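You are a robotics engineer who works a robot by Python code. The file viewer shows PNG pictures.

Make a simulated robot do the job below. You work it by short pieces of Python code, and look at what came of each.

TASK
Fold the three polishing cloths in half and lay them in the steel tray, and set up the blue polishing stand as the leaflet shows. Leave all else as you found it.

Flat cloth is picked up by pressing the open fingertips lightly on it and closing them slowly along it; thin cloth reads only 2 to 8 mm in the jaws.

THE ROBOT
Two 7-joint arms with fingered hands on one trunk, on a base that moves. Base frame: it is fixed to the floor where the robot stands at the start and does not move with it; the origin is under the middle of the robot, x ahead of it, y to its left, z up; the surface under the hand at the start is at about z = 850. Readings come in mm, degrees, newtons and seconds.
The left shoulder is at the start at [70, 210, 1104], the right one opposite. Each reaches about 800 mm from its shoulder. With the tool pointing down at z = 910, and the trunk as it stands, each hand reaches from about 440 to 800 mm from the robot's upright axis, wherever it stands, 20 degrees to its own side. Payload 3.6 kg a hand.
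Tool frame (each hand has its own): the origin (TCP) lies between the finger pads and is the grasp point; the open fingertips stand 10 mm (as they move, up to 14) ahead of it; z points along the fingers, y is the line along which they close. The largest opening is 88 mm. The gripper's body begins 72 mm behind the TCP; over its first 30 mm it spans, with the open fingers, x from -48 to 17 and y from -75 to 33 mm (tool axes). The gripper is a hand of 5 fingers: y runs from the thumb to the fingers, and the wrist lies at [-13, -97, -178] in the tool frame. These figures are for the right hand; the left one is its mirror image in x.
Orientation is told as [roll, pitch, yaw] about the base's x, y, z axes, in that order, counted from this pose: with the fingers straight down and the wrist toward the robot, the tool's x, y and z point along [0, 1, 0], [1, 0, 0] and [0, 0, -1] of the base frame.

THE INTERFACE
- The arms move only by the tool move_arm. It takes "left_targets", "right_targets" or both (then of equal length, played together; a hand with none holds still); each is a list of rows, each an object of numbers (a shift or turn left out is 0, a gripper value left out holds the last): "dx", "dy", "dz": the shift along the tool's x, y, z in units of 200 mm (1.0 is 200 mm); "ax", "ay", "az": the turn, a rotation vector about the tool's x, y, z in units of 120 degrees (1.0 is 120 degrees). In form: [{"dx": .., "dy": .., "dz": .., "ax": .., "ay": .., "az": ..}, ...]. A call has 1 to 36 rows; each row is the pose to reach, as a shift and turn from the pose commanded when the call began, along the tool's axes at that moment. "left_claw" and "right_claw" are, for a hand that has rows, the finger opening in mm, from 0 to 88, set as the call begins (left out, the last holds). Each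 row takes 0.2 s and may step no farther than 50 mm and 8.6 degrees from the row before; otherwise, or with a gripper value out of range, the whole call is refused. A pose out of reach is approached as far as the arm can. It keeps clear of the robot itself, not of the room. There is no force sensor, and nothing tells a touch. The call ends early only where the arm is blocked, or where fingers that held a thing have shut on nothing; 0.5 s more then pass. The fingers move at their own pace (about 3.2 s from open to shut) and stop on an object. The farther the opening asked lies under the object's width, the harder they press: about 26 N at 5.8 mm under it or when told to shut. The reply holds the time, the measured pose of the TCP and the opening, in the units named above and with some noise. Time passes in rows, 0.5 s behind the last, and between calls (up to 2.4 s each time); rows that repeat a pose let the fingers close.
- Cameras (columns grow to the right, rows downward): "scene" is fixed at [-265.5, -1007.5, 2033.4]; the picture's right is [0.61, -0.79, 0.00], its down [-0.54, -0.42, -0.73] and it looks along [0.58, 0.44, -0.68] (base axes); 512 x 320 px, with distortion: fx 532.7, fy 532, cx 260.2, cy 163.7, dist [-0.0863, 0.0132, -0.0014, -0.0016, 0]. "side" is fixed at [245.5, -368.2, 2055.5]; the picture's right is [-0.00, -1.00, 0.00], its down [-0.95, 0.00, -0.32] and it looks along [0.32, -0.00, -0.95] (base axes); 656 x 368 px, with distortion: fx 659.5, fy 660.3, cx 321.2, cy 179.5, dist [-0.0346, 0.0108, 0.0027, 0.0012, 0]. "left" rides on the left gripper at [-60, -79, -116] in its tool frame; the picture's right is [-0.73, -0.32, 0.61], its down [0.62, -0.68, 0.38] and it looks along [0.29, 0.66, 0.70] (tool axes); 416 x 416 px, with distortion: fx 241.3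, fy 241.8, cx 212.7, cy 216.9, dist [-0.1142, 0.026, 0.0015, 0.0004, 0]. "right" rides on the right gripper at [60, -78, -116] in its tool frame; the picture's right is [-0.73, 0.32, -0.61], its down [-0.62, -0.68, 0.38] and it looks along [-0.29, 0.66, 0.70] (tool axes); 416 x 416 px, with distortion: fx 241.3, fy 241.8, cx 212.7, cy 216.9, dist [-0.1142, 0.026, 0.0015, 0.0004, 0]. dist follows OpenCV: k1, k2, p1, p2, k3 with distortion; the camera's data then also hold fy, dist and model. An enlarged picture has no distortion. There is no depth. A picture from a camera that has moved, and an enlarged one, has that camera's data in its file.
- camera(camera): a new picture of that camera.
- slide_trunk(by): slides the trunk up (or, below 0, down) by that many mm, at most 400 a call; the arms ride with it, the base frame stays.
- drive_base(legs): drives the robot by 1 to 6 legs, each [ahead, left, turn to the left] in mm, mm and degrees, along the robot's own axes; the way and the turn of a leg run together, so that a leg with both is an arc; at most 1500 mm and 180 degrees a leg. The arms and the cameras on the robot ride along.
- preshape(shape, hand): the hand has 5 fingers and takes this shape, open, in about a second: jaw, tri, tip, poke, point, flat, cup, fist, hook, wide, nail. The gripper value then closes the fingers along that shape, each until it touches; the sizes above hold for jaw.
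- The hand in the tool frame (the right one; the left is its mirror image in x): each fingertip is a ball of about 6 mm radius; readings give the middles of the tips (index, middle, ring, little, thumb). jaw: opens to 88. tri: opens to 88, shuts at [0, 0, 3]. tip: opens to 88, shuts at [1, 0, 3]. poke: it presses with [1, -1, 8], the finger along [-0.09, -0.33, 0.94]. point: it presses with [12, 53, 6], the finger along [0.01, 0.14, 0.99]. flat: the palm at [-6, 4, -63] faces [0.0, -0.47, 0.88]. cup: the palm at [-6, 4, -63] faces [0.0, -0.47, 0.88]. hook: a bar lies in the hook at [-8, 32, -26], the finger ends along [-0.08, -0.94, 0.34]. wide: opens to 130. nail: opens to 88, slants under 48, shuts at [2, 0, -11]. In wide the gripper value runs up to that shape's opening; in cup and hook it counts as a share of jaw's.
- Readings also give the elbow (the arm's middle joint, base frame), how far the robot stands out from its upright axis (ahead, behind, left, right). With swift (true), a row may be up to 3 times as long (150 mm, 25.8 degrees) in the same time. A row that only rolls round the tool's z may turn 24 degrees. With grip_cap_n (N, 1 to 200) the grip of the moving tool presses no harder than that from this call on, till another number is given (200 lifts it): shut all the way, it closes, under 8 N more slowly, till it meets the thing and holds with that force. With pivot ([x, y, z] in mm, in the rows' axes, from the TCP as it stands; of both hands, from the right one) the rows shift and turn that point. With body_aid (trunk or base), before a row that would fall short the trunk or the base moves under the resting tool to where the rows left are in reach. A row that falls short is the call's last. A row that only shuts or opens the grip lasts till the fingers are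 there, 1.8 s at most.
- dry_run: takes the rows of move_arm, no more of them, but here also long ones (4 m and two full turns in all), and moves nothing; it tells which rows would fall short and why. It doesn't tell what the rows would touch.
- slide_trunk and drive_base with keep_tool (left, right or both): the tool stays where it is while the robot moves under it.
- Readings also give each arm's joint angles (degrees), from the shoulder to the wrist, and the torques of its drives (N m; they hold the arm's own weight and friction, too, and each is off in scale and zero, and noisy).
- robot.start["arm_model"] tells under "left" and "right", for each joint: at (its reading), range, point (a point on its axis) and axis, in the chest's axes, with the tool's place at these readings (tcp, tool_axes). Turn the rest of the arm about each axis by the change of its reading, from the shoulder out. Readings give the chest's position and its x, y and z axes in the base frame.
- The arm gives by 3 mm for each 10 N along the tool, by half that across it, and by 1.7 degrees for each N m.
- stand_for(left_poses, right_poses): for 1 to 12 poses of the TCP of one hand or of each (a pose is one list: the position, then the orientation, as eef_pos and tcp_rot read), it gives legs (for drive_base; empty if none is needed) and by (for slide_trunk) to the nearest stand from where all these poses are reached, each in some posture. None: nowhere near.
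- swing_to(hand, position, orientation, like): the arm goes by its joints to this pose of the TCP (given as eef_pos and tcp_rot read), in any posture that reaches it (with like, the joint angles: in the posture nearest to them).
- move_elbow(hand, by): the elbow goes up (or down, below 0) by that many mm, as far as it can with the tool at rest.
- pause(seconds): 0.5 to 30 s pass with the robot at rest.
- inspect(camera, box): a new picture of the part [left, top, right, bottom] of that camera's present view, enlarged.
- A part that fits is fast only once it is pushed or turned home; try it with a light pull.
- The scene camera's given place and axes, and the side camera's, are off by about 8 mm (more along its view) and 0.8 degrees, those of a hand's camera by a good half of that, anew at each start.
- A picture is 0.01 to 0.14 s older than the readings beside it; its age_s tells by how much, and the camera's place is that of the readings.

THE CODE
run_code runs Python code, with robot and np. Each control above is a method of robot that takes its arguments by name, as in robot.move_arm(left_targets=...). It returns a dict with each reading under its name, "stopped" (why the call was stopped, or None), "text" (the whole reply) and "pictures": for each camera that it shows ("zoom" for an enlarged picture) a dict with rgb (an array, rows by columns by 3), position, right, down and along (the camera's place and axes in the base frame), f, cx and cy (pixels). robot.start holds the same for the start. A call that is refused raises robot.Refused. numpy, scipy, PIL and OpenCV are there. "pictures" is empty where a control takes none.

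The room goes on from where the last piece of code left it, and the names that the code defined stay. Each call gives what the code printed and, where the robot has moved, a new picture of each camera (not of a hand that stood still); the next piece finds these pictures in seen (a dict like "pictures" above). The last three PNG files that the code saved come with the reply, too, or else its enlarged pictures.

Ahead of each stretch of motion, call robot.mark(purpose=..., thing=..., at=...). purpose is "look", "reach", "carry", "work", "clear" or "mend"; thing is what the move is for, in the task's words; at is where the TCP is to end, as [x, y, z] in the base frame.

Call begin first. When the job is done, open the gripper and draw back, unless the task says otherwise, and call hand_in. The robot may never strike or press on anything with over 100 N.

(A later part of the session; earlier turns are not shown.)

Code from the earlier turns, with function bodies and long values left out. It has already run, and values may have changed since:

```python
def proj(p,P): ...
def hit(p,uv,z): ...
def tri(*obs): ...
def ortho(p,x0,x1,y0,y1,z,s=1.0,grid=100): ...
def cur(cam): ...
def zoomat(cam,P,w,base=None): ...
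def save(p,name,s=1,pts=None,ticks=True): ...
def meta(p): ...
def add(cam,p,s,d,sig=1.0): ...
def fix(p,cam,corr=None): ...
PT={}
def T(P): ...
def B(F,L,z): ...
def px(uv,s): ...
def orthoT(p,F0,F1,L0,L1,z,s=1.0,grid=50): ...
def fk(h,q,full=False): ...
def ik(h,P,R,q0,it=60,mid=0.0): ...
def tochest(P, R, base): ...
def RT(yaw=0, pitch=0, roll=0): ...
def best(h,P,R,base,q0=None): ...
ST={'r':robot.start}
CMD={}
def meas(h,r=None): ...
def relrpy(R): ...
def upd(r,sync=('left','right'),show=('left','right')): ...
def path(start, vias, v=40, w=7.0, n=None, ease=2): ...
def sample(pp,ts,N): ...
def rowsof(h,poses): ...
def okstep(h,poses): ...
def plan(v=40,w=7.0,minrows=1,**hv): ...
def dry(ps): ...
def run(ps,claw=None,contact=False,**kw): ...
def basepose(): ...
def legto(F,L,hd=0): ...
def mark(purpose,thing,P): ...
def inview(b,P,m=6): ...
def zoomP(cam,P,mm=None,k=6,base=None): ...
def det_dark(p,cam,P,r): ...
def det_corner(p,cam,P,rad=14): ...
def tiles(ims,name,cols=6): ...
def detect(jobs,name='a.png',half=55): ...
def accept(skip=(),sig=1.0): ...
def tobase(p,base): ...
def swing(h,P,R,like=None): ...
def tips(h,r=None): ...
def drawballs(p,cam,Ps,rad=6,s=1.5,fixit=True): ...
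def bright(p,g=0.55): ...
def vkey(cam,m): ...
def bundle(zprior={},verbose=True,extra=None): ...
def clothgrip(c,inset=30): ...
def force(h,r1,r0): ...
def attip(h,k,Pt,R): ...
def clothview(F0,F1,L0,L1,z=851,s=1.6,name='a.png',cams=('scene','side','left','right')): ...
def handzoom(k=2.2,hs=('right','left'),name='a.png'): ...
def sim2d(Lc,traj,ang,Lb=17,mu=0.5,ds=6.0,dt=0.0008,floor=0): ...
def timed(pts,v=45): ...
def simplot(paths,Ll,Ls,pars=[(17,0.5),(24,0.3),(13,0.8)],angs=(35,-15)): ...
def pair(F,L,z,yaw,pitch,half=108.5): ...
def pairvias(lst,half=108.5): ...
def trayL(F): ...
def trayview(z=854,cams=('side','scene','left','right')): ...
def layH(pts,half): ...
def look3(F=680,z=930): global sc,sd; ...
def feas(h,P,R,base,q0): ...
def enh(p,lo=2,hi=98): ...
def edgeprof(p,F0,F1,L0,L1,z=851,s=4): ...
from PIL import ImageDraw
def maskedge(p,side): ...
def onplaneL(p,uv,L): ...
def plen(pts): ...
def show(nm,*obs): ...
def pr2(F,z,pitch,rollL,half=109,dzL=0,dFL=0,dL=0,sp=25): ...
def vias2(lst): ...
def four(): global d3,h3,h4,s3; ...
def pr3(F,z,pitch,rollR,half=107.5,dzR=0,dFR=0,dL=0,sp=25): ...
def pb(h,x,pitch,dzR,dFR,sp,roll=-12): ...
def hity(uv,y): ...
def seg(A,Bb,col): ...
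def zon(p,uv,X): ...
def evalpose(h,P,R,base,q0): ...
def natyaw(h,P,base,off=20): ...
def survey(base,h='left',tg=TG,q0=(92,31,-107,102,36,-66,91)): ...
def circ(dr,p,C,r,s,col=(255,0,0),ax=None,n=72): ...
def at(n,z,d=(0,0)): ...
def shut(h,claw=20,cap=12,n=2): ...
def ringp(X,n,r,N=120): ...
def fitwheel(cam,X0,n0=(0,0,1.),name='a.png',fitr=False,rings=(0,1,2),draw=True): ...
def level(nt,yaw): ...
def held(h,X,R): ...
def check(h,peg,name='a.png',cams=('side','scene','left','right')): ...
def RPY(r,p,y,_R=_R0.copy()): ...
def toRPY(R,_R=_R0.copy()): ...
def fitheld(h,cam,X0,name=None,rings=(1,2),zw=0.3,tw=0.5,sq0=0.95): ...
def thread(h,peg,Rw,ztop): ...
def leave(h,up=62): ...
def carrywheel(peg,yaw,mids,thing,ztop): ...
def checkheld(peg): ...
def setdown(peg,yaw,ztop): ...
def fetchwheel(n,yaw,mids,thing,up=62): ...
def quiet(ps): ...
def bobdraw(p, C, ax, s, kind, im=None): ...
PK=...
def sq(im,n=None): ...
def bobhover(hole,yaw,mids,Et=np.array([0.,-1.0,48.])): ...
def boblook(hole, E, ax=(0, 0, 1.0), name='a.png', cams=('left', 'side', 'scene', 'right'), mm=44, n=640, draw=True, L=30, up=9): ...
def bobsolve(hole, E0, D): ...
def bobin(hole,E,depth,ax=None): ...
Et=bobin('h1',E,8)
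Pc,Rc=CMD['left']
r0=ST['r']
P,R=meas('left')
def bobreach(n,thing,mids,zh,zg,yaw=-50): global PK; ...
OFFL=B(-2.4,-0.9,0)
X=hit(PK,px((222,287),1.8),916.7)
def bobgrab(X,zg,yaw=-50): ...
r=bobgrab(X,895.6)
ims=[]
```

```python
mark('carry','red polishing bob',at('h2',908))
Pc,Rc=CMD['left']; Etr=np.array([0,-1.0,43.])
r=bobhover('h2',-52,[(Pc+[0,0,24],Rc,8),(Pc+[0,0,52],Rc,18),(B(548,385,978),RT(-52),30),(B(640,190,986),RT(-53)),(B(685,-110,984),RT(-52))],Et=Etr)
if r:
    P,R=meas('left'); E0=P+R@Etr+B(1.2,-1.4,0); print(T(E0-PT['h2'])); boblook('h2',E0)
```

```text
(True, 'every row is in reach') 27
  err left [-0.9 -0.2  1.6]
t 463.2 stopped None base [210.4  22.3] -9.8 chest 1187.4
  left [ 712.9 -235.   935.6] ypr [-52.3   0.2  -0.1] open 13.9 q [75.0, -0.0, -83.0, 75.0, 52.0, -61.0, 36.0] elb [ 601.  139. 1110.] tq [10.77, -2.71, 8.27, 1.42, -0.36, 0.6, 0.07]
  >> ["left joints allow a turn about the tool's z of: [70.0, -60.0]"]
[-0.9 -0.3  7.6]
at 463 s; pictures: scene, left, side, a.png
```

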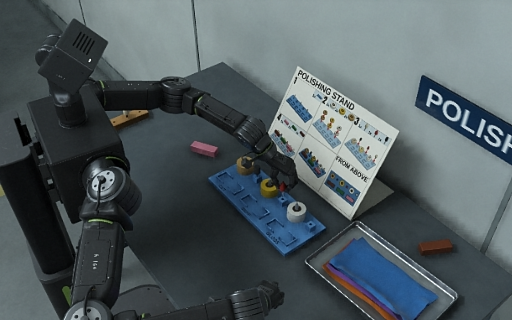

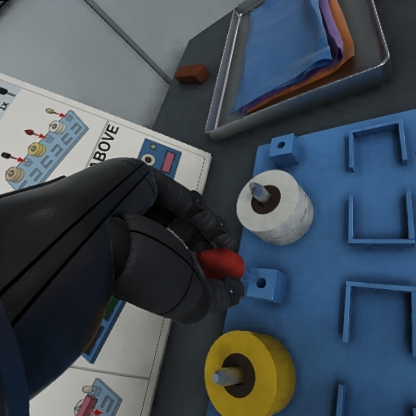

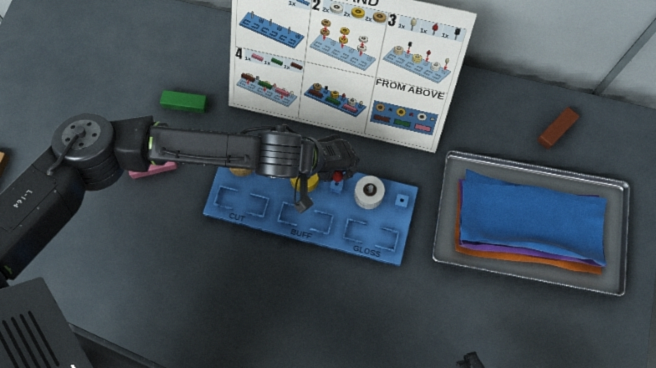

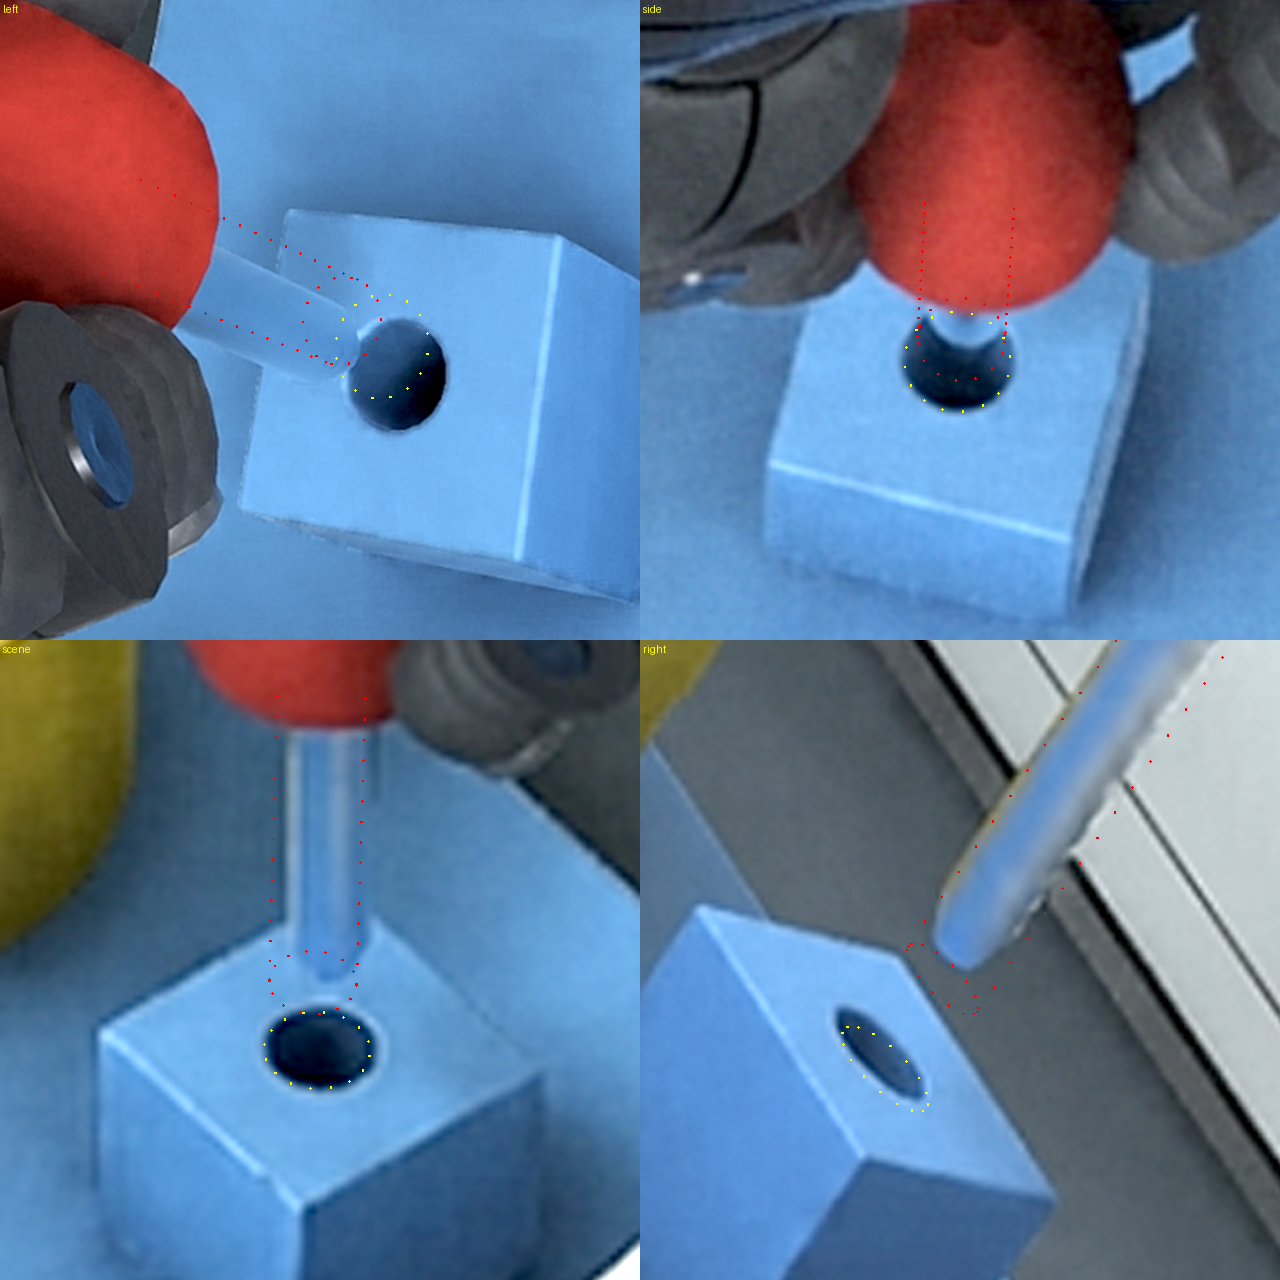

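```python
E,ax=bobsolve('h2',E0,{'left':dict(hole=(397,375),edges=[(217,246),(335,303),(174,331),(300,379)]),
 'side':dict(hole=(317,361),end=(329,301),h=3),
 'scene':dict(hole=(320,408),edges=[(283,100),(372,100),(286,270),(371,270)],end=(329,323)),
 'right':dict(hole=(242,413),edges=[(468,8),(305,243),(555,32),(388,285)],end=(318,312))})
off=T(E-PT['h2'])
if np.hypot(*off[:2])<3 and np.degrees(np.arccos(ax[2]))<4:
    Et=bobin('h2',E,8,ax if np.degrees(np.arccos(ax[2]))>0.8 else None)
    P,R=meas('left'); boblook('h2',P+R@Et,n=480,draw=False,up=12)
```

```text
end rel. hole [0.41, -0.13, 8.52] lean (F,L) deg [-1.4, 0.27] res [-0.03, -0.19, -0.01, -0.18, -0.25, 0.1, 0.08, -0.02, -0.1, -0.07, -0.03, -0.09, -0.41, 0.08, -0.26, -0.19, -0.03, 0.01]
  err left [-0.1 -0.   0.4]
t 464.6 stopped None base [210.4  22.3] -9.8 chest 1187.4
  left [ 713.4 -235.1  919.5] ypr [-51.8  -1.1  -1. ] open 12.7 q [73.0, -1.0, -83.0, 72.0, 53.0, -60.0, 35.0] elb [ 598.  135. 1102.] tq [10.47, -3.39, 7.46, 1.2, -0.4, 0.85, 0.05]
  >> ["left joints allow a turn about the tool's z of: [60.0, -60.0]"]
force [-1.5  2.5  2.2] [[-7.0, 11.0, 3.4], [7.9, 11.6, 3.0], [20.5, -4.3, -55.3], [31.0, -4.0, -59.7], [0.0, -15.2, 3.4]]
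at 465 s; pictures: scene, left, side, a.png
```

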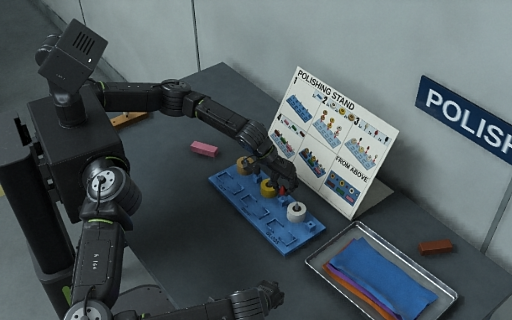

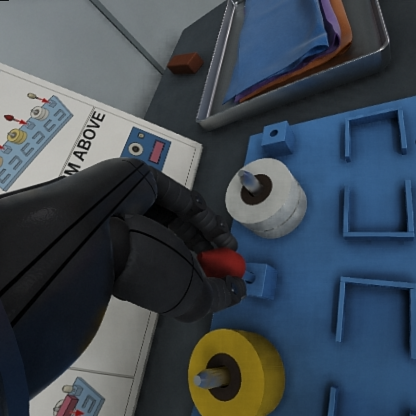

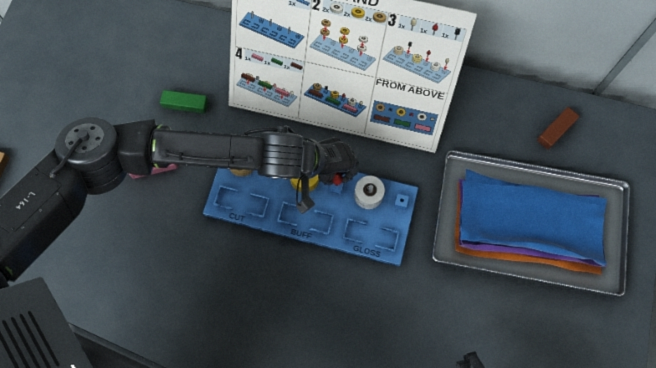

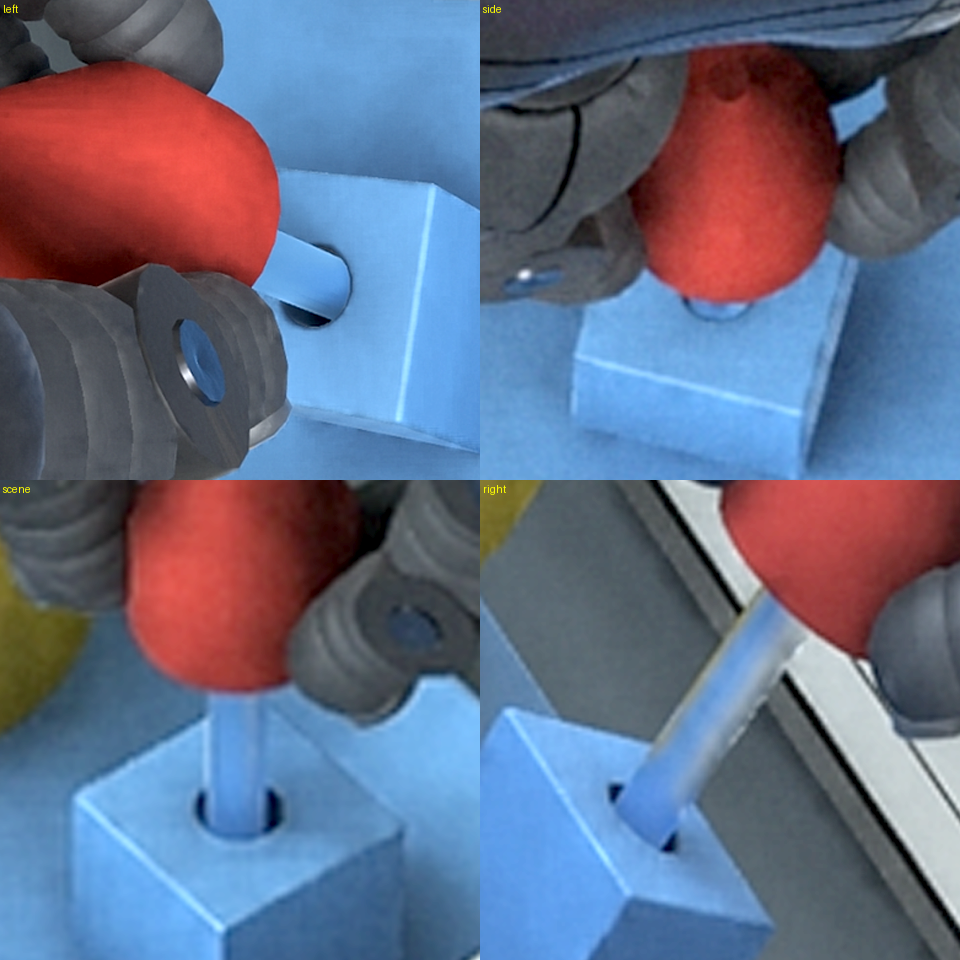

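```python
Pc,Rc=CMD['left']; r0=ST['r']
r=run({'left':[(Pc+B(0.4,0.4,-d),Rc) for d in (4,8,11,13,13.6)]},contact=True); print('force',force('left',r,r0).round(1),r['left_fingertips'])
P,R=meas('left'); boblook('h2',P+R@Et,n=400,draw=False,up=14,name='b.png')
print('depth',PT['h2'][2]-(P+R@Et)[2])
if PT['h2'][2]-(P+R@Et)[2]>19:
    OFFL=B(-2.2,-1.4,0)
    r=bobreach('kc','cream polishing bob',[(B(680,-140,968),RT(-52)),(B(640,190,970),RT(-52))],931,900)
```

```text
err left [-0.7  0.7  1.4]
t 465.8 stopped None base [210.4  22.3] -9.8 chest 1187.5
  left [ 713.2 -234.   906.9] ypr [-51.9  -1.   -1. ] open 12.9 q [72.0, -1.0, -84.0, 72.0, 52.0, -59.0, 35.0] elb [ 596.  136. 1096.] tq [9.35, -2.35, 6.69, 0.93, -0.25, 0.55, -0.01]
  >> ["left joints allow a turn about the tool's z of: [60.0, -60.0]"]
force [ 0.9 -1.9  1.6] [[-7.0, 11.0, 3.4], [7.9, 11.6, 3.0], [20.5, -4.3, -55.3], [31.0, -4.0, -59.7], [0.0, -15.2, 3.4]]
depth 20.222293387388845
(True, 'every row is in reach') 27
  err left [-2.9 -0.1  1.5]
t 473.3 stopped None base [210.4  22.3] -9.8 chest 1187.4
  left [552.9 433.9 932.5] ypr [-50.   -0.   -0.3] open 35.1 q [75.0, 122.0, -98.0, 117.0, 124.0, -46.0, -65.0] elb [ 229.  514. 1220.] tq [0.13, 1.37, 7.68, 0.15, 0.35, 0.53, 0.07]
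  >> ["left joints allow a turn about the tool's z of: [60.0, -30.0]"]
at 473 s; pictures: scene, left, side, b.png, a.png
```

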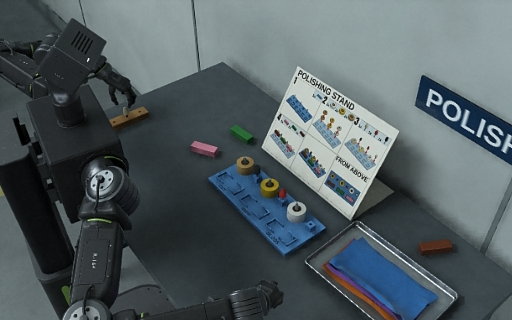

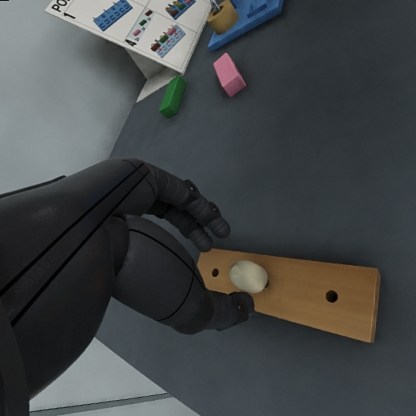

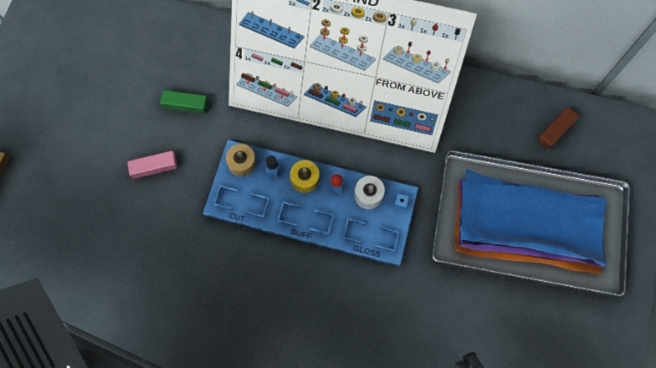

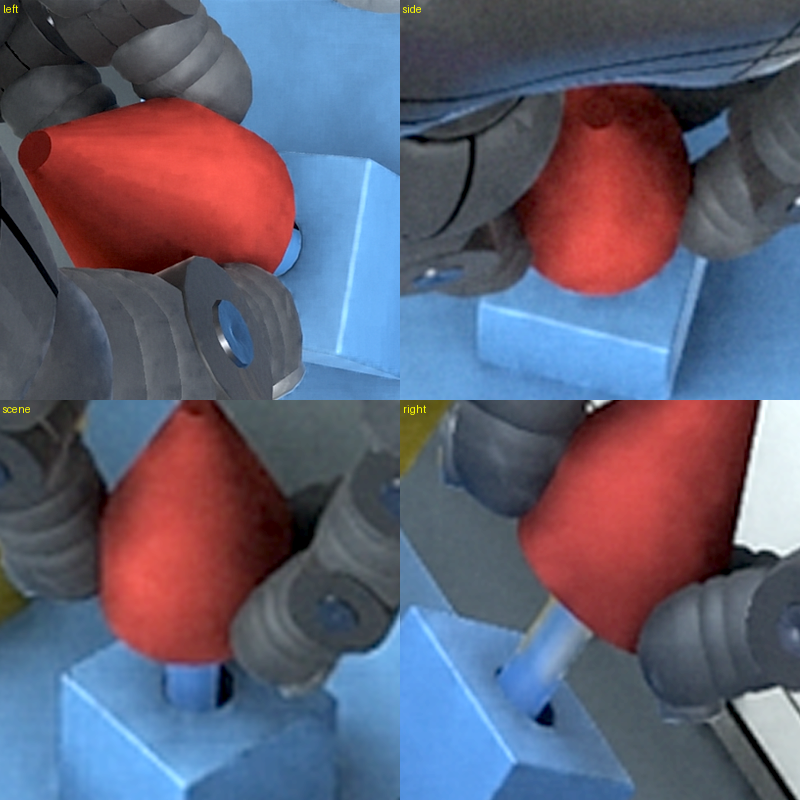

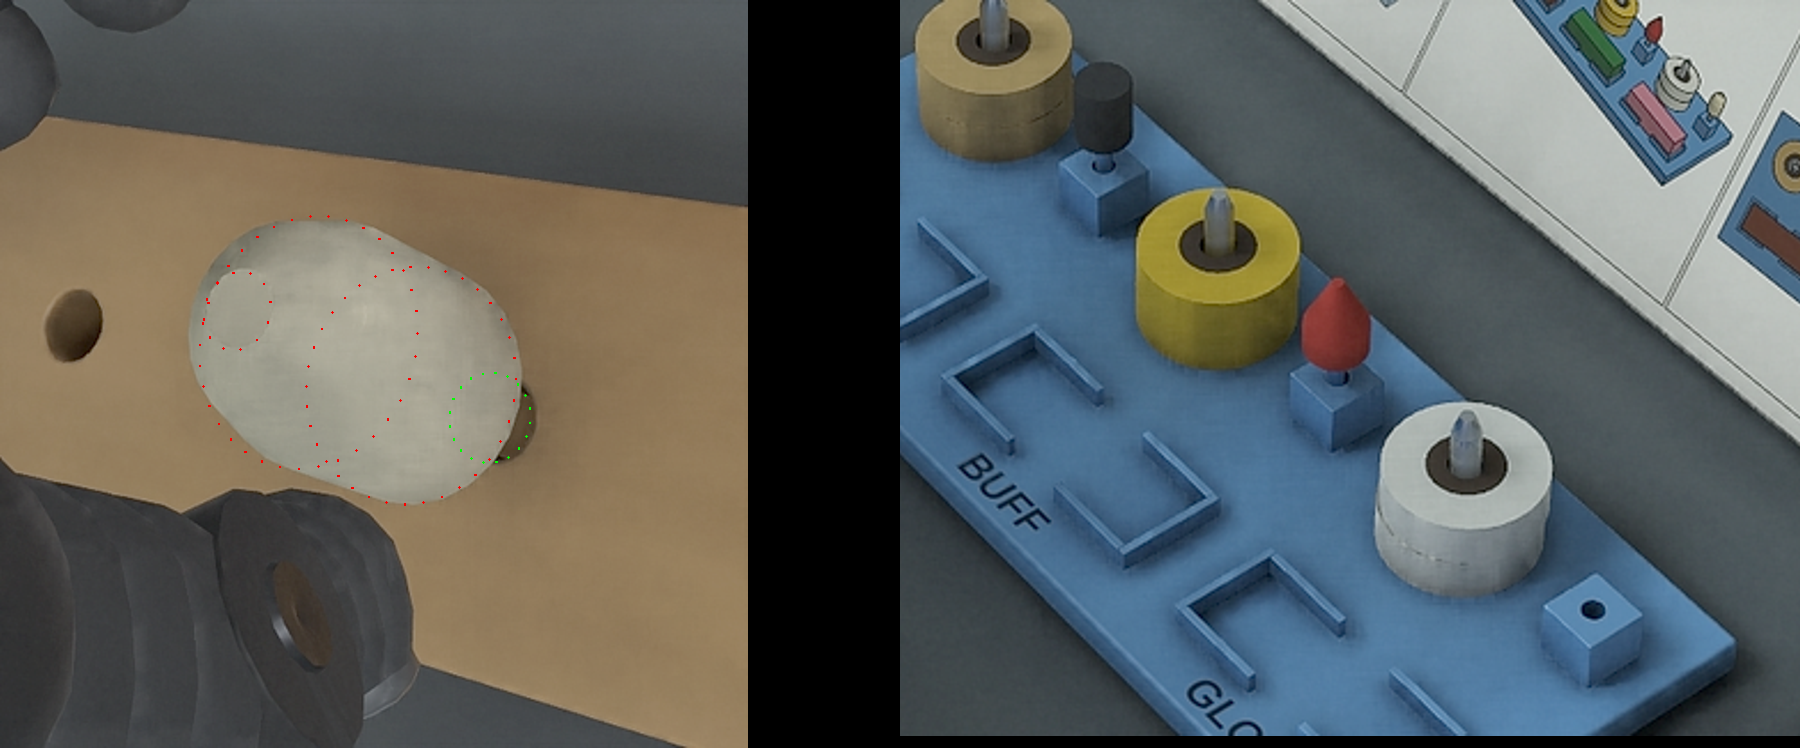

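```python
X=at('kc',915)+OFFL+B(-0.1,-0.1,0)
r=bobgrab(X,899.5)
if 8<r['left_opening']<20:
    mark('carry','cream polishing bob',at('h3',912))
    Pc,Rc=CMD['left']
    r=run(plan(left=[(Pc+[0,0,24],Rc,8),(Pc+[0,0,50],Rc,18),(Pc+B(25,-45,84),RT(-52),28)]))
    P,R=meas('left'); p=fix(zoomP('left',P+R@np.array([0,0,20.]),mm=70),'left'); im=bobdraw(p,P+R@np.array([0,-0.5,11.5]),[0,0,1],1.6,'kc'); circ(ImageDraw.Draw(im),p,P+R@np.array([0,-1,46.5]),3,1.6,(0,255,0),n=16); im.save('a.png')
def sv(base):
    print(base)
    for h,n,z,yaw,q0 in [('left','h3',945,-55,(75,0,-83,75,52,-61,36)),('left','h3',912,-45,(75,0,-83,75,52,-61,36)),('left','green',866,4.5,(70,60,-90,90,60,-40,30)),('left','green',930,4.5,(70,60,-90,90,60,-40,30)),('left','pink',866,28,(70,60,-90,90,60,-40,30)),('left','pink',930,28,(70,60,-90,90,60,-40,30)),('left','c2',930,-2,(80,30,-90,100,50,-60,50)),('left','c3',930,-2,(80,30,-90,100,50,-60,50)),('left','c3',880,-2,(80,30,-90,100,50,-60,50)),
        ('right','brown',866,58.6,(80,40,-90,70,60,-50,30)),('right','brown',930,58.6,(80,40,-90,70,60,-50,30)),('right','c1',930,-2,(80,10,-90,90,50,-60,50)),('right','c1',880,-2,(80,10,-90,90,50,-60,50))]:
        q,e,m,el=evalpose(h,at(n,z),RT(yaw),base,q0); print('  ',h,n,z,yaw,'ok' if e<1 else int(e),'m',int(m),q.round().astype(int).tolist(),int(el[2]))
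sv((215,-330,20,1187)); sv((225,-360,15,1187))
```

```text
err left [ 0.  -0.4 -0.5]
t 474.8 stopped None base [210.4  22.3] -9.8 chest 1187.4
  left [555.8 433.5 899. ] ypr [-50.   -0.    0.2] open 35.1 q [75.0, 119.0, -104.0, 115.0, 124.0, -41.0, -68.0] elb [ 243.  518. 1212.] tq [0.88, 1.49, 6.82, 0.19, 0.36, 0.52, 0.05]
  >> ["left joints allow a turn about the tool's z of: [60.0, -20.0]"]
  err left [ 0.1 -0.2 -0.5]
t 476.7 stopped None base [210.4  22.3] -9.8 chest 1187.4
  left [555.8 433.6 899. ] ypr [-50.   -0.1   0.2] open 11.9 q [75.0, 119.0, -104.0, 115.0, 124.0, -41.0, -68.0] elb [ 243.  518. 1212.] tq [0.84, 1.65, 7.17, 0.3, 0.4, 0.35, 0.02]
  >> ["left joints allow a turn about the tool's z of: [60.0, -20.0]"]
[[-8.3, 12.7, 3.5], [8.3, 13.3, 3.5], [20.9, -4.9, -50.9], [29.9, -6.3, -55.4], [0.5, -11.8, 3.0]] 11.9
  err left [ 0.2 -0.9 -0.1]
t 478.9 stopped None base [210.4  22.3] -9.8 chest 1186.7
  left [580.9 387.9 983.4] ypr [-51.8  -0.3   0.4] open 11.9 q [73.0, 118.0, -85.0, 124.0, 119.0, -50.0, -50.0] elb [ 248.  517. 1225.] tq [1.37, 1.76, 7.36, 0.42, 0.45, 0.73, 0.03]
  >> ["left joints allow a turn about the tool's z of: [50.0, -30.0]"]
(215, -330, 20, 1187)
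   left h3 945 -55 ok m 22 [77, 0, -86, 81, 72, -55, 7] -67
   left h3 912 -45 ok m 22 [73, -1, -88, 82, 60, -55, 22] -88
   left green 866 4.5 ok m 33 [67, 22, -66, 44, 62, -48, 4] -104
   left green 930 4.5 ok m 27 [73, 26, -70, 51, 65, -54, 9] -72
   left pink 866 28 ok m 20 [61, 52, -75, 94, 40, -61, 60] -97
   left pink 930 28 ok m 15 [72, 54, -80, 99, 48, -65, 60] -57
   left c2 930 -2 ok m 8 [85, 26, -101, 119, 43, -72, 81] -28
   left c3 930 -2 ok m 6 [93, 1, -107, 109, 49, -74, 98] 7
   left c3 880 -2 ok m 3 [79, 2, -105, 106, 37, -78, 92] -64
   right brown 866 58.6 5 m 7 [64, 45, -34, 15, 87, -74, -83] -78
   right brown 930 58.6 ok m 5 [67, 53, -49, 29, 99, -75, -72] -59
   right c1 930 -2 ok m 0 [100, -8, -116, 87, 69, -81, 122] 42
   right c1 880 -2 ok m 0 [92, -8, -117, 83, 61, -81, 123] -1
(225, -360, 15, 1187)
   left h3 945 -55 ok m 25 [77, 12, -86, 93, 71, -55, 12] -65
   left h3 912 -45 ok m 25 [73, 12, -88, 94, 58, -56, 27] -87
   left green 866 4.5 ok m 33 [64, 35, -65, 52, 65, -48, 5] -104
   left green 930 4.5 ok m 27 [71, 39, -69, 59, 68, -54, 9] -72
   left pink 866 28 ok m 23 [56, 63, -71, 97, 42, -57, 58] -86
   left pink 930 28 ok m 18 [66, 66, -74, 102, 49, -63, 56] -53
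   left c2 930 -2 ok m 6 [82, 39, -98, 127, 41, -74, 79] -40
   left c3 930 -2 ok m 5 [94, 11, -109, 119, 47, -76, 101] 13
   left c3 880 -2 ok m 1 [80, 13, -106, 115, 36, -79, 96] -59
   right brown 866 58.6 ok m 11 [64, 41, -45, 24, 93, -70, -75] -89
   right brown 930 58.6 ok m 9 [68, 48, -54, 38, 99, -72, -64] -66
   right c1 930 -2 ok m 0 [97, -19, -113, 74, 69, -81, 115] 24
   right c1 880 -2 ok m 0 [88, -20, -114, 70, 61, -81, 116] -21
at 479 s; pictures: scene, left, side, a.png
```

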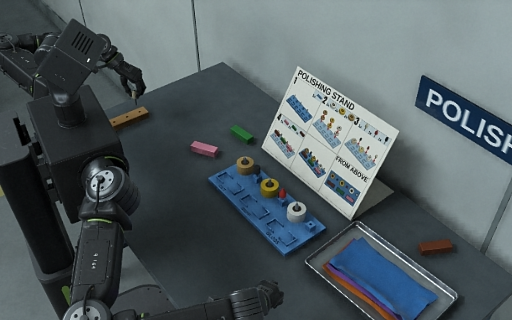

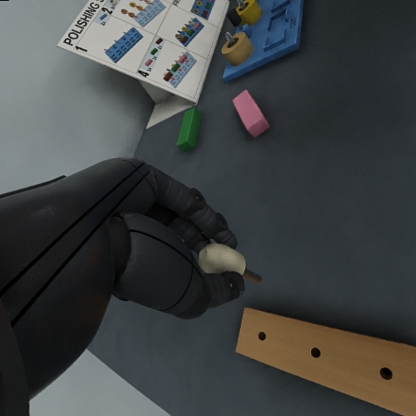

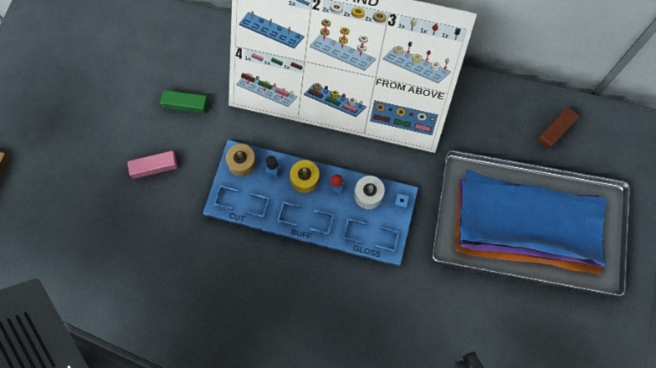

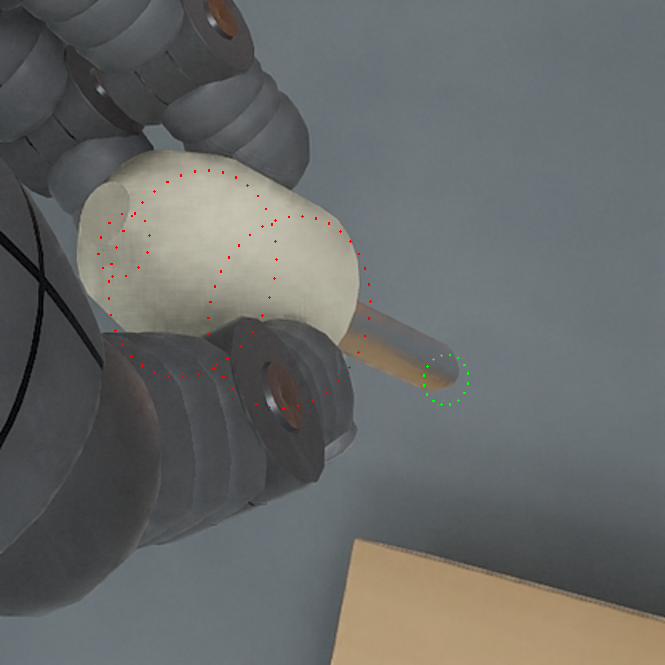

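```python
def Rbar(yaw,pitch=0,roll=0): return RT(yaw,pitch,roll)
def score(base,pr,rr,verbose=False):
    out=[]
    for h,n,z,R,q0 in [('right','brown',866,RT(58.6,pr,rr),(70,40,-60,50,80,-60,-50)),('right','c1',925,RT(-2,pr,rr),(95,-5,-113,80,69,-75,115)),('right','c1',880,RT(-2,pr,rr),(90,-5,-113,80,61,-75,115)),
                       ('left','green',866,RT(4.5),(67,30,-66,50,62,-48,4)),('left','c3',880,RT(-2),(90,5,-107,109,45,-74,98))]:
        q,e,m,el=evalpose(h,at(n,z),R,base,q0); m=min(m,(q[3]-15)*0.5) if e<1 else -e/3
        out.append(round(float(m),1))
        if verbose: print('  ',h,n,z,q.round().astype(int).tolist(),round(e,1))
    return min(out),out
import itertools,time
t0=time.time(); R_=[]
for L,hd,cz,pr,rr in itertools.product((-280,-320,-360),(15,25,35),(1187,1240),(0,10),(0,8)):
    s=score((228,L,hd,cz),pr,rr); R_.append((s[0],(L,hd,cz,pr,rr),s[1]))
    if time.time()-t0>100: break
R_.sort(reverse=True)
for x in R_[:12]: print(x)
print(len(R_),time.time()-t0)
```

```text
(0.0, (-320, 25, 1187, 10, 0), [7.6, 0.0, 0.0, 13.5, 4.1])
(0.0, (-320, 25, 1187, 0, 0), [9.0, 0.0, 0.0, 13.5, 4.1])
(0.0, (-360, 25, 1187, 10, 8), [0.9, 0.0, 0.0, 6.4, 5.2])
(0.0, (-360, 25, 1187, 10, 0), [14.7, 0.0, 0.0, 6.4, 5.2])
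(0.0, (-360, 25, 1187, 0, 8), [2.6, 0.0, 0.0, 6.4, 5.2])
(0.0, (-360, 25, 1187, 0, 0), [14.8, 0.0, 0.0, 6.4, 5.2])
(0.0, (-360, 15, 1187, 0, 0), [6.6, 0.0, 0.0, 19.3, 2.0])
(-1.7, (-280, 35, 1187, 0, 0), [0.9, 0.0, 0.0, -1.7, 2.5])
(-1.8, (-280, 35, 1187, 10, 0), [-1.8, 0.0, 0.0, -1.7, 2.5])
(-2.2, (-320, 25, 1240, 0, 0), [-2.2, 0.0, 0.0, 6.4, 2.2])
(-2.3, (-360, 15, 1187, 10, 0), [7.1, -1.7, -2.3, 19.3, 2.0])
(-3.3, (-320, 15, 1187, 0, 0), [-3.3, 0.0, 0.0, 23.2, 1.6])
72 4.055488586425781
at 479 s; pictures: none, as the robot has not moved
```

```python
mark('carry','cream polishing bob',at('h3',912))
lg=legto(222,-340,23); print(lg)
r=upd(robot.drive_base(legs=[lg]))
```

```text
[-30.537399756488, -366.246589455414, 32.8]
t 481.3 stopped None base [ 214.8 -330.3] 21.8 chest 1186.7
  left [342.9 174.1 982.5] ypr [-20.3  -0.2   0.3] open 12.7 q [73.0, 118.0, -85.0, 124.0, 119.0, -50.0, -50.0] elb [  -8.  110. 1225.] tq [0.83, 3.07, 8.06, 0.35, 0.32, 0.66, 0.02]
  right [ 663.4 -695.5  965.1] ypr [56.3  4.5  1. ] open 69.4 q [109.0, 126.0, -107.0, 109.0, 113.0, -67.0, -56.0] elb [ 323. -803. 1129.] tq [-0.16, -4.01, 5.83, 1.42, 0.42, 0.23, 0.01]
at 481 s; pictures: scene, right, left, side
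```

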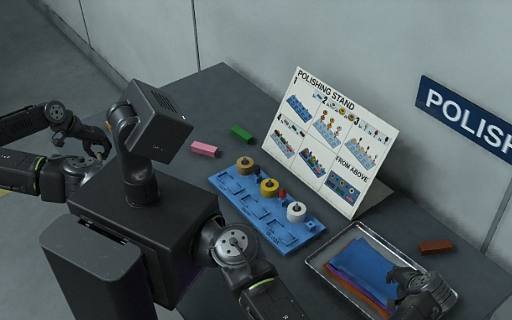

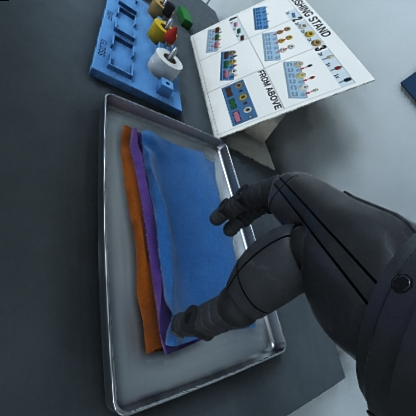

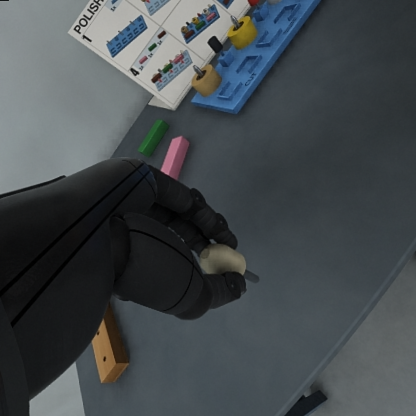

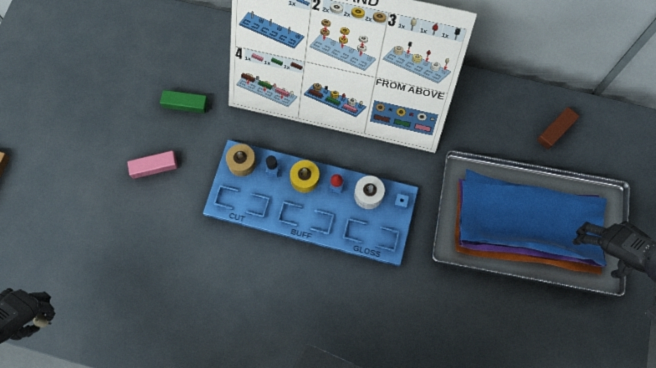

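```python
Etc=np.array([0,0.3,46.5])
r=bobhover('h3',-48,[(B(510,95,985),RT(-27)),(B(625,-110,985),RT(-38)),(B(682,-300,978),RT(-46))],Et=Etc)
if r:
    P,R=meas('left'); E0=P+R@Etc+B(1.2,-1.4,0); print(T(E0-PT['h3'])); boblook('h3',E0)
```

```text
(True, 'every row is in reach') 21
  err left [-0.2 -1.4  0.5]
t 486.8 stopped None base [ 214.7 -330.3] 21.8 chest 1187.5
  left [ 709.2 -360.4  938. ] ypr [-48.   -0.1   0. ] open 12.0 q [75.0, -1.0, -86.0, 84.0, 64.0, -57.0, 17.0] elb [ 492.  -34. 1110.] tq [9.98, -2.79, 8.34, 1.33, -0.09, 0.74, 0.04]
  >> ["left joints allow a turn about the tool's z of: [60.0, -80.0]"]
[-0.2 -1.3  6.5]
at 487 s; pictures: scene, left, side, a.png
```

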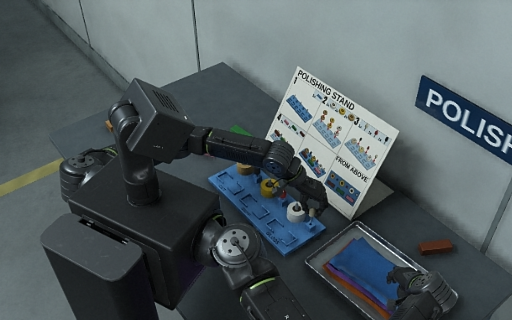

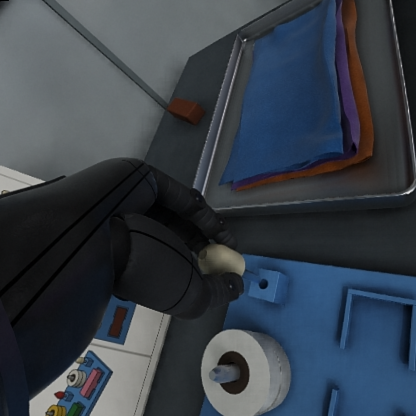

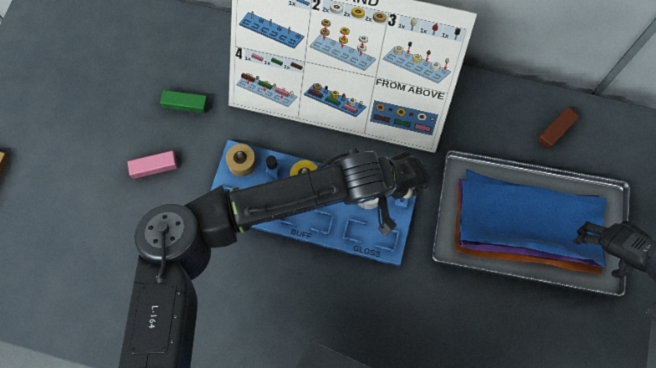

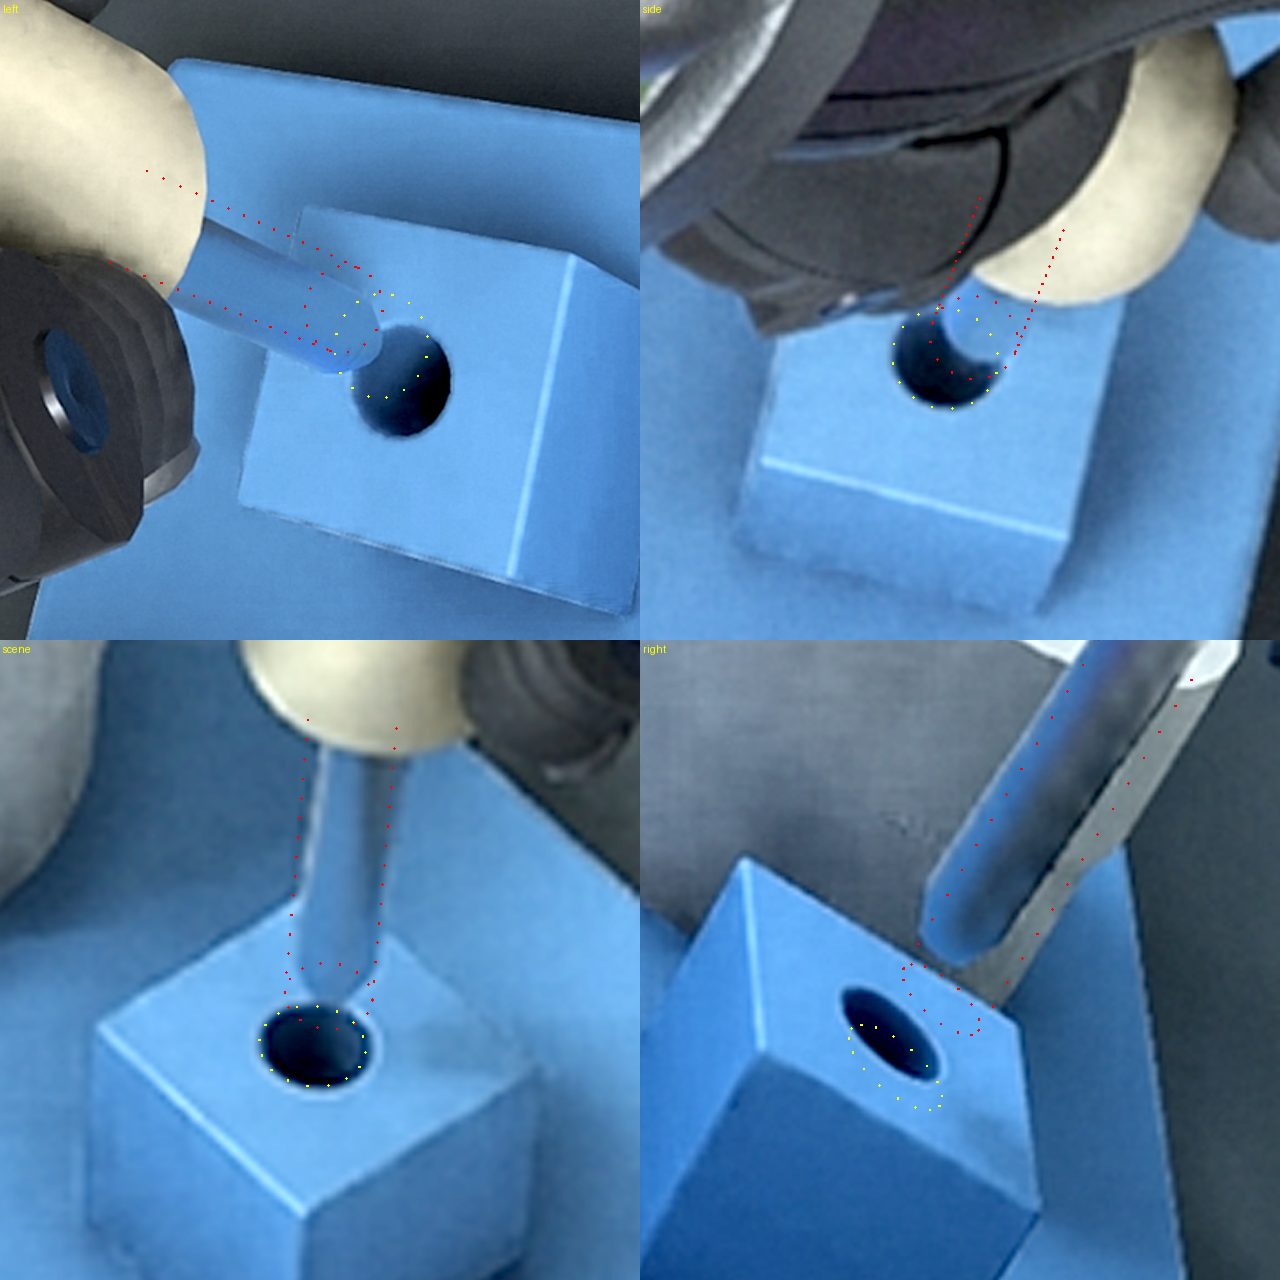

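```python
E,ax=bobsolve('h3',E0,{'left':dict(hole=(401,381),edges=[(205,217),(355,290),(168,304),(318,370)]),
 'side':dict(hole=(306,359),end=(345,320),h=3),
 'scene':dict(hole=(319,407),edges=[(320,115),(411,120),(299,270),(387,275)],end=(331,345)),
 'right':dict(hole=(251,394),edges=[(445,8),(290,243),(540,35),(370,290)],end=(310,305))})
off=T(E-PT['h3'])
if np.hypot(*off[:2])<3.5 and np.degrees(np.arccos(ax[2]))<5:
    Et=bobin('h3',E,8,ax if np.degrees(np.arccos(ax[2]))>0.8 else None)
    P,R=meas('left'); boblook('h3',P+R@Et,n=480,draw=False,up=12)
```

```text
end rel. hole [-0.49, -1.37, 8.28] lean (F,L) deg [1.78, -1.16] res [-0.01, 0.0, -0.08, -0.05, -0.04, 0.02, 0.12, 0.02, 0.08, -0.09, 0.13, -0.08, -0.28, -0.15, -0.12, -0.15, -0.18, -0.05]
  err left [-0.  -0.2  0.5]
t 488.4 stopped None base [ 214.7 -330.3] 21.8 chest 1187.5
  left [ 708.3 -358.3  922.1] ypr [-48.    1.8   0.3] open 12.7 q [73.0, 0.0, -86.0, 85.0, 61.0, -54.0, 18.0] elb [ 486.  -28. 1097.] tq [9.62, -3.54, 8.15, 1.58, -0.24, 0.93, 0.05]
  >> ["left joints allow a turn about the tool's z of: [70.0, -80.0]"]
force [0.1 1.9 1. ] [[-8.7, 12.1, 3.3], [8.1, 11.9, 2.8], [21.2, -3.8, -55.1], [31.0, -5.1, -59.7], [0.7, -13.8, 1.8]]
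at 488 s; pictures: scene, left, side, a.png
```

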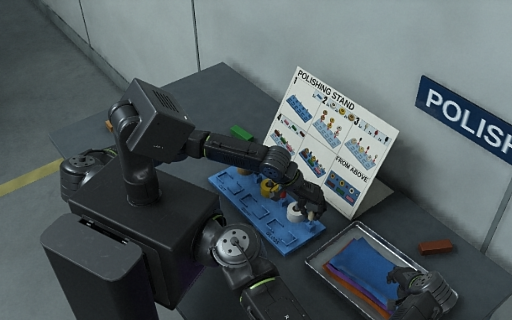

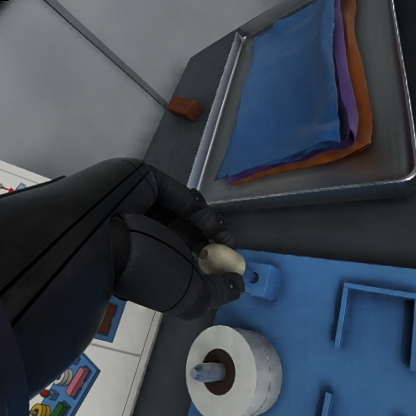

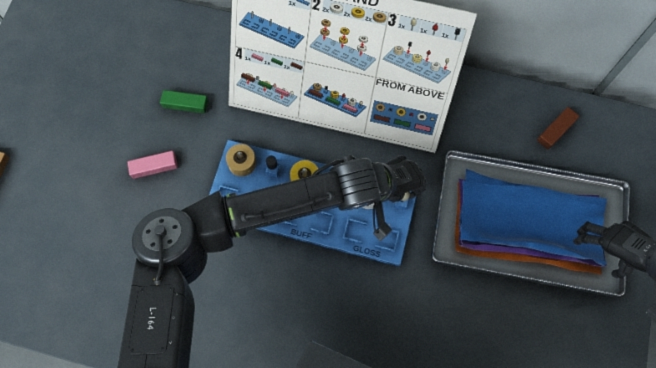

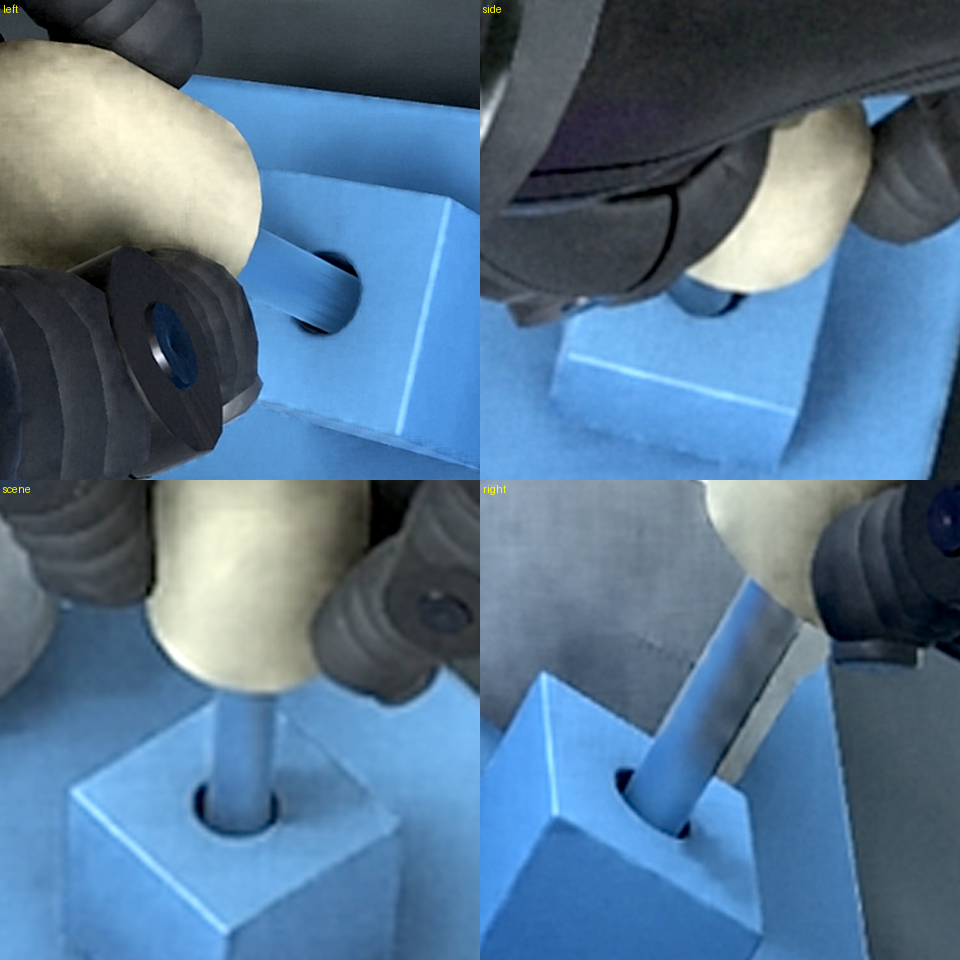

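```python
Pc,Rc=CMD['left']; r0=ST['r']
r=run({'left':[(Pc+B(0.2,0,-d),Rc) for d in (4,8,11,13,13.6)]},contact=True); print('force',force('left',r,r0).round(1),r['left_fingertips'])
P,R=meas('left'); boblook('h3',P+R@Et,n=400,draw=False,up=14,name='b.png')
dep=PT['h3'][2]-(P+R@Et)[2]; print('depth',dep)
BAR=(88.0,29.0,24.0)
def bardraw(p,C,yaw,s,im=None,R=None,col=(255,0,0),dims=BAR):
    # C: centre of the top face
    im=im or save(bright(p,0.7),None,s); dr=ImageDraw.Draw(im); R=RT(yaw) if R is None else R
    l,w,h=dims
    for z in(0,h):
        cs=[C+R@np.array([a*l/2,b*w/2,z]) for a,b in((1,1),(1,-1),(-1,-1),(-1,1))]
        for i in range(4):
            n=int(np.linalg.norm(cs[i]-cs[i-1])/3)
            for t in np.linspace(0,1,n):
                u,v=(proj(p,cs[i-1]+t*(cs[i]-cs[i-1]))+0.5)*s-0.5; dr.ellipse([u-.8,v-.8,u+.8,v+.8],fill=col if z==0 else (0,255,0))
    return im
OFFL=B(-1.8,0,0)
Rk=RT(28); Ph=at('pink',897)+OFFL; P,R=CMD['left']
v=[(P+[0,0,2.5],R,0.9),(P+[0,0,36],R,18),(B(675,-280,965),RT(-38)),(B(655,-60,960),RT(0)),(Ph+B(-5,-30,22),RT(25),32),(Ph,Rk,14)]
ps=plan(left=v,v=44,w=7); q=quiet(ps); print(q,len(ps['left']))
if dep>19 and q[0]:
    mark('reach','pink compound bar',at('pink',870)); r=run(ps,claw=50)
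    p=fix(zoomP('left',PT['pink']+OFFL,mm=120),'left'); PK=p; im=bardraw(p,PT['pink']+OFFL,28,1.8)
    p2=zoomP('scene',at('h2',890),k=4); tiles([im,save(bright(p2,0.7),None,2.3).crop((150,0,1050,736))],'a.png',2)
```

```text
err left [-0.4 -0.9  1.1]
t 489.9 stopped None base [ 214.7 -330.3] 21.8 chest 1187.6
  left [ 708.2 -359.   909.1] ypr [-48.    1.8   0.3] open 13.4 q [71.0, 0.0, -87.0, 84.0, 60.0, -53.0, 17.0] elb [ 484.  -30. 1090.] tq [8.86, -3.69, 6.63, 0.93, -0.06, 0.43, 0.06]
  >> ["left joints allow a turn about the tool's z of: [70.0, -80.0]"]
force [-0.4  1.   3.4] [[-7.5, 11.5, 3.4], [7.9, 11.2, 2.2], [21.2, -3.8, -55.1], [31.0, -5.1, -59.7], [0.7, -13.8, 1.8]]
depth 20.533959926650823
(True, 'every row is in reach') 23
  err left [ 0.4 -0.4  0.5]
t 496.2 stopped None base [ 214.7 -330.3] 21.8 chest 1186.4
  left [676.  120.6 897.5] ypr [27.7  0.2 -0.1] open 50.5 q [68.0, 52.0, -79.0, 97.0, 44.0, -62.0, 59.0] elb [ 304.  170. 1111.] tq [9.02, 1.17, 8.19, 0.81, -0.56, 0.63, 0.1]
  >> ["left joints allow a turn about the tool's z of: [100.0, -90.0]"]
at 496 s; pictures: scene, left, side, b.png, a.png
```

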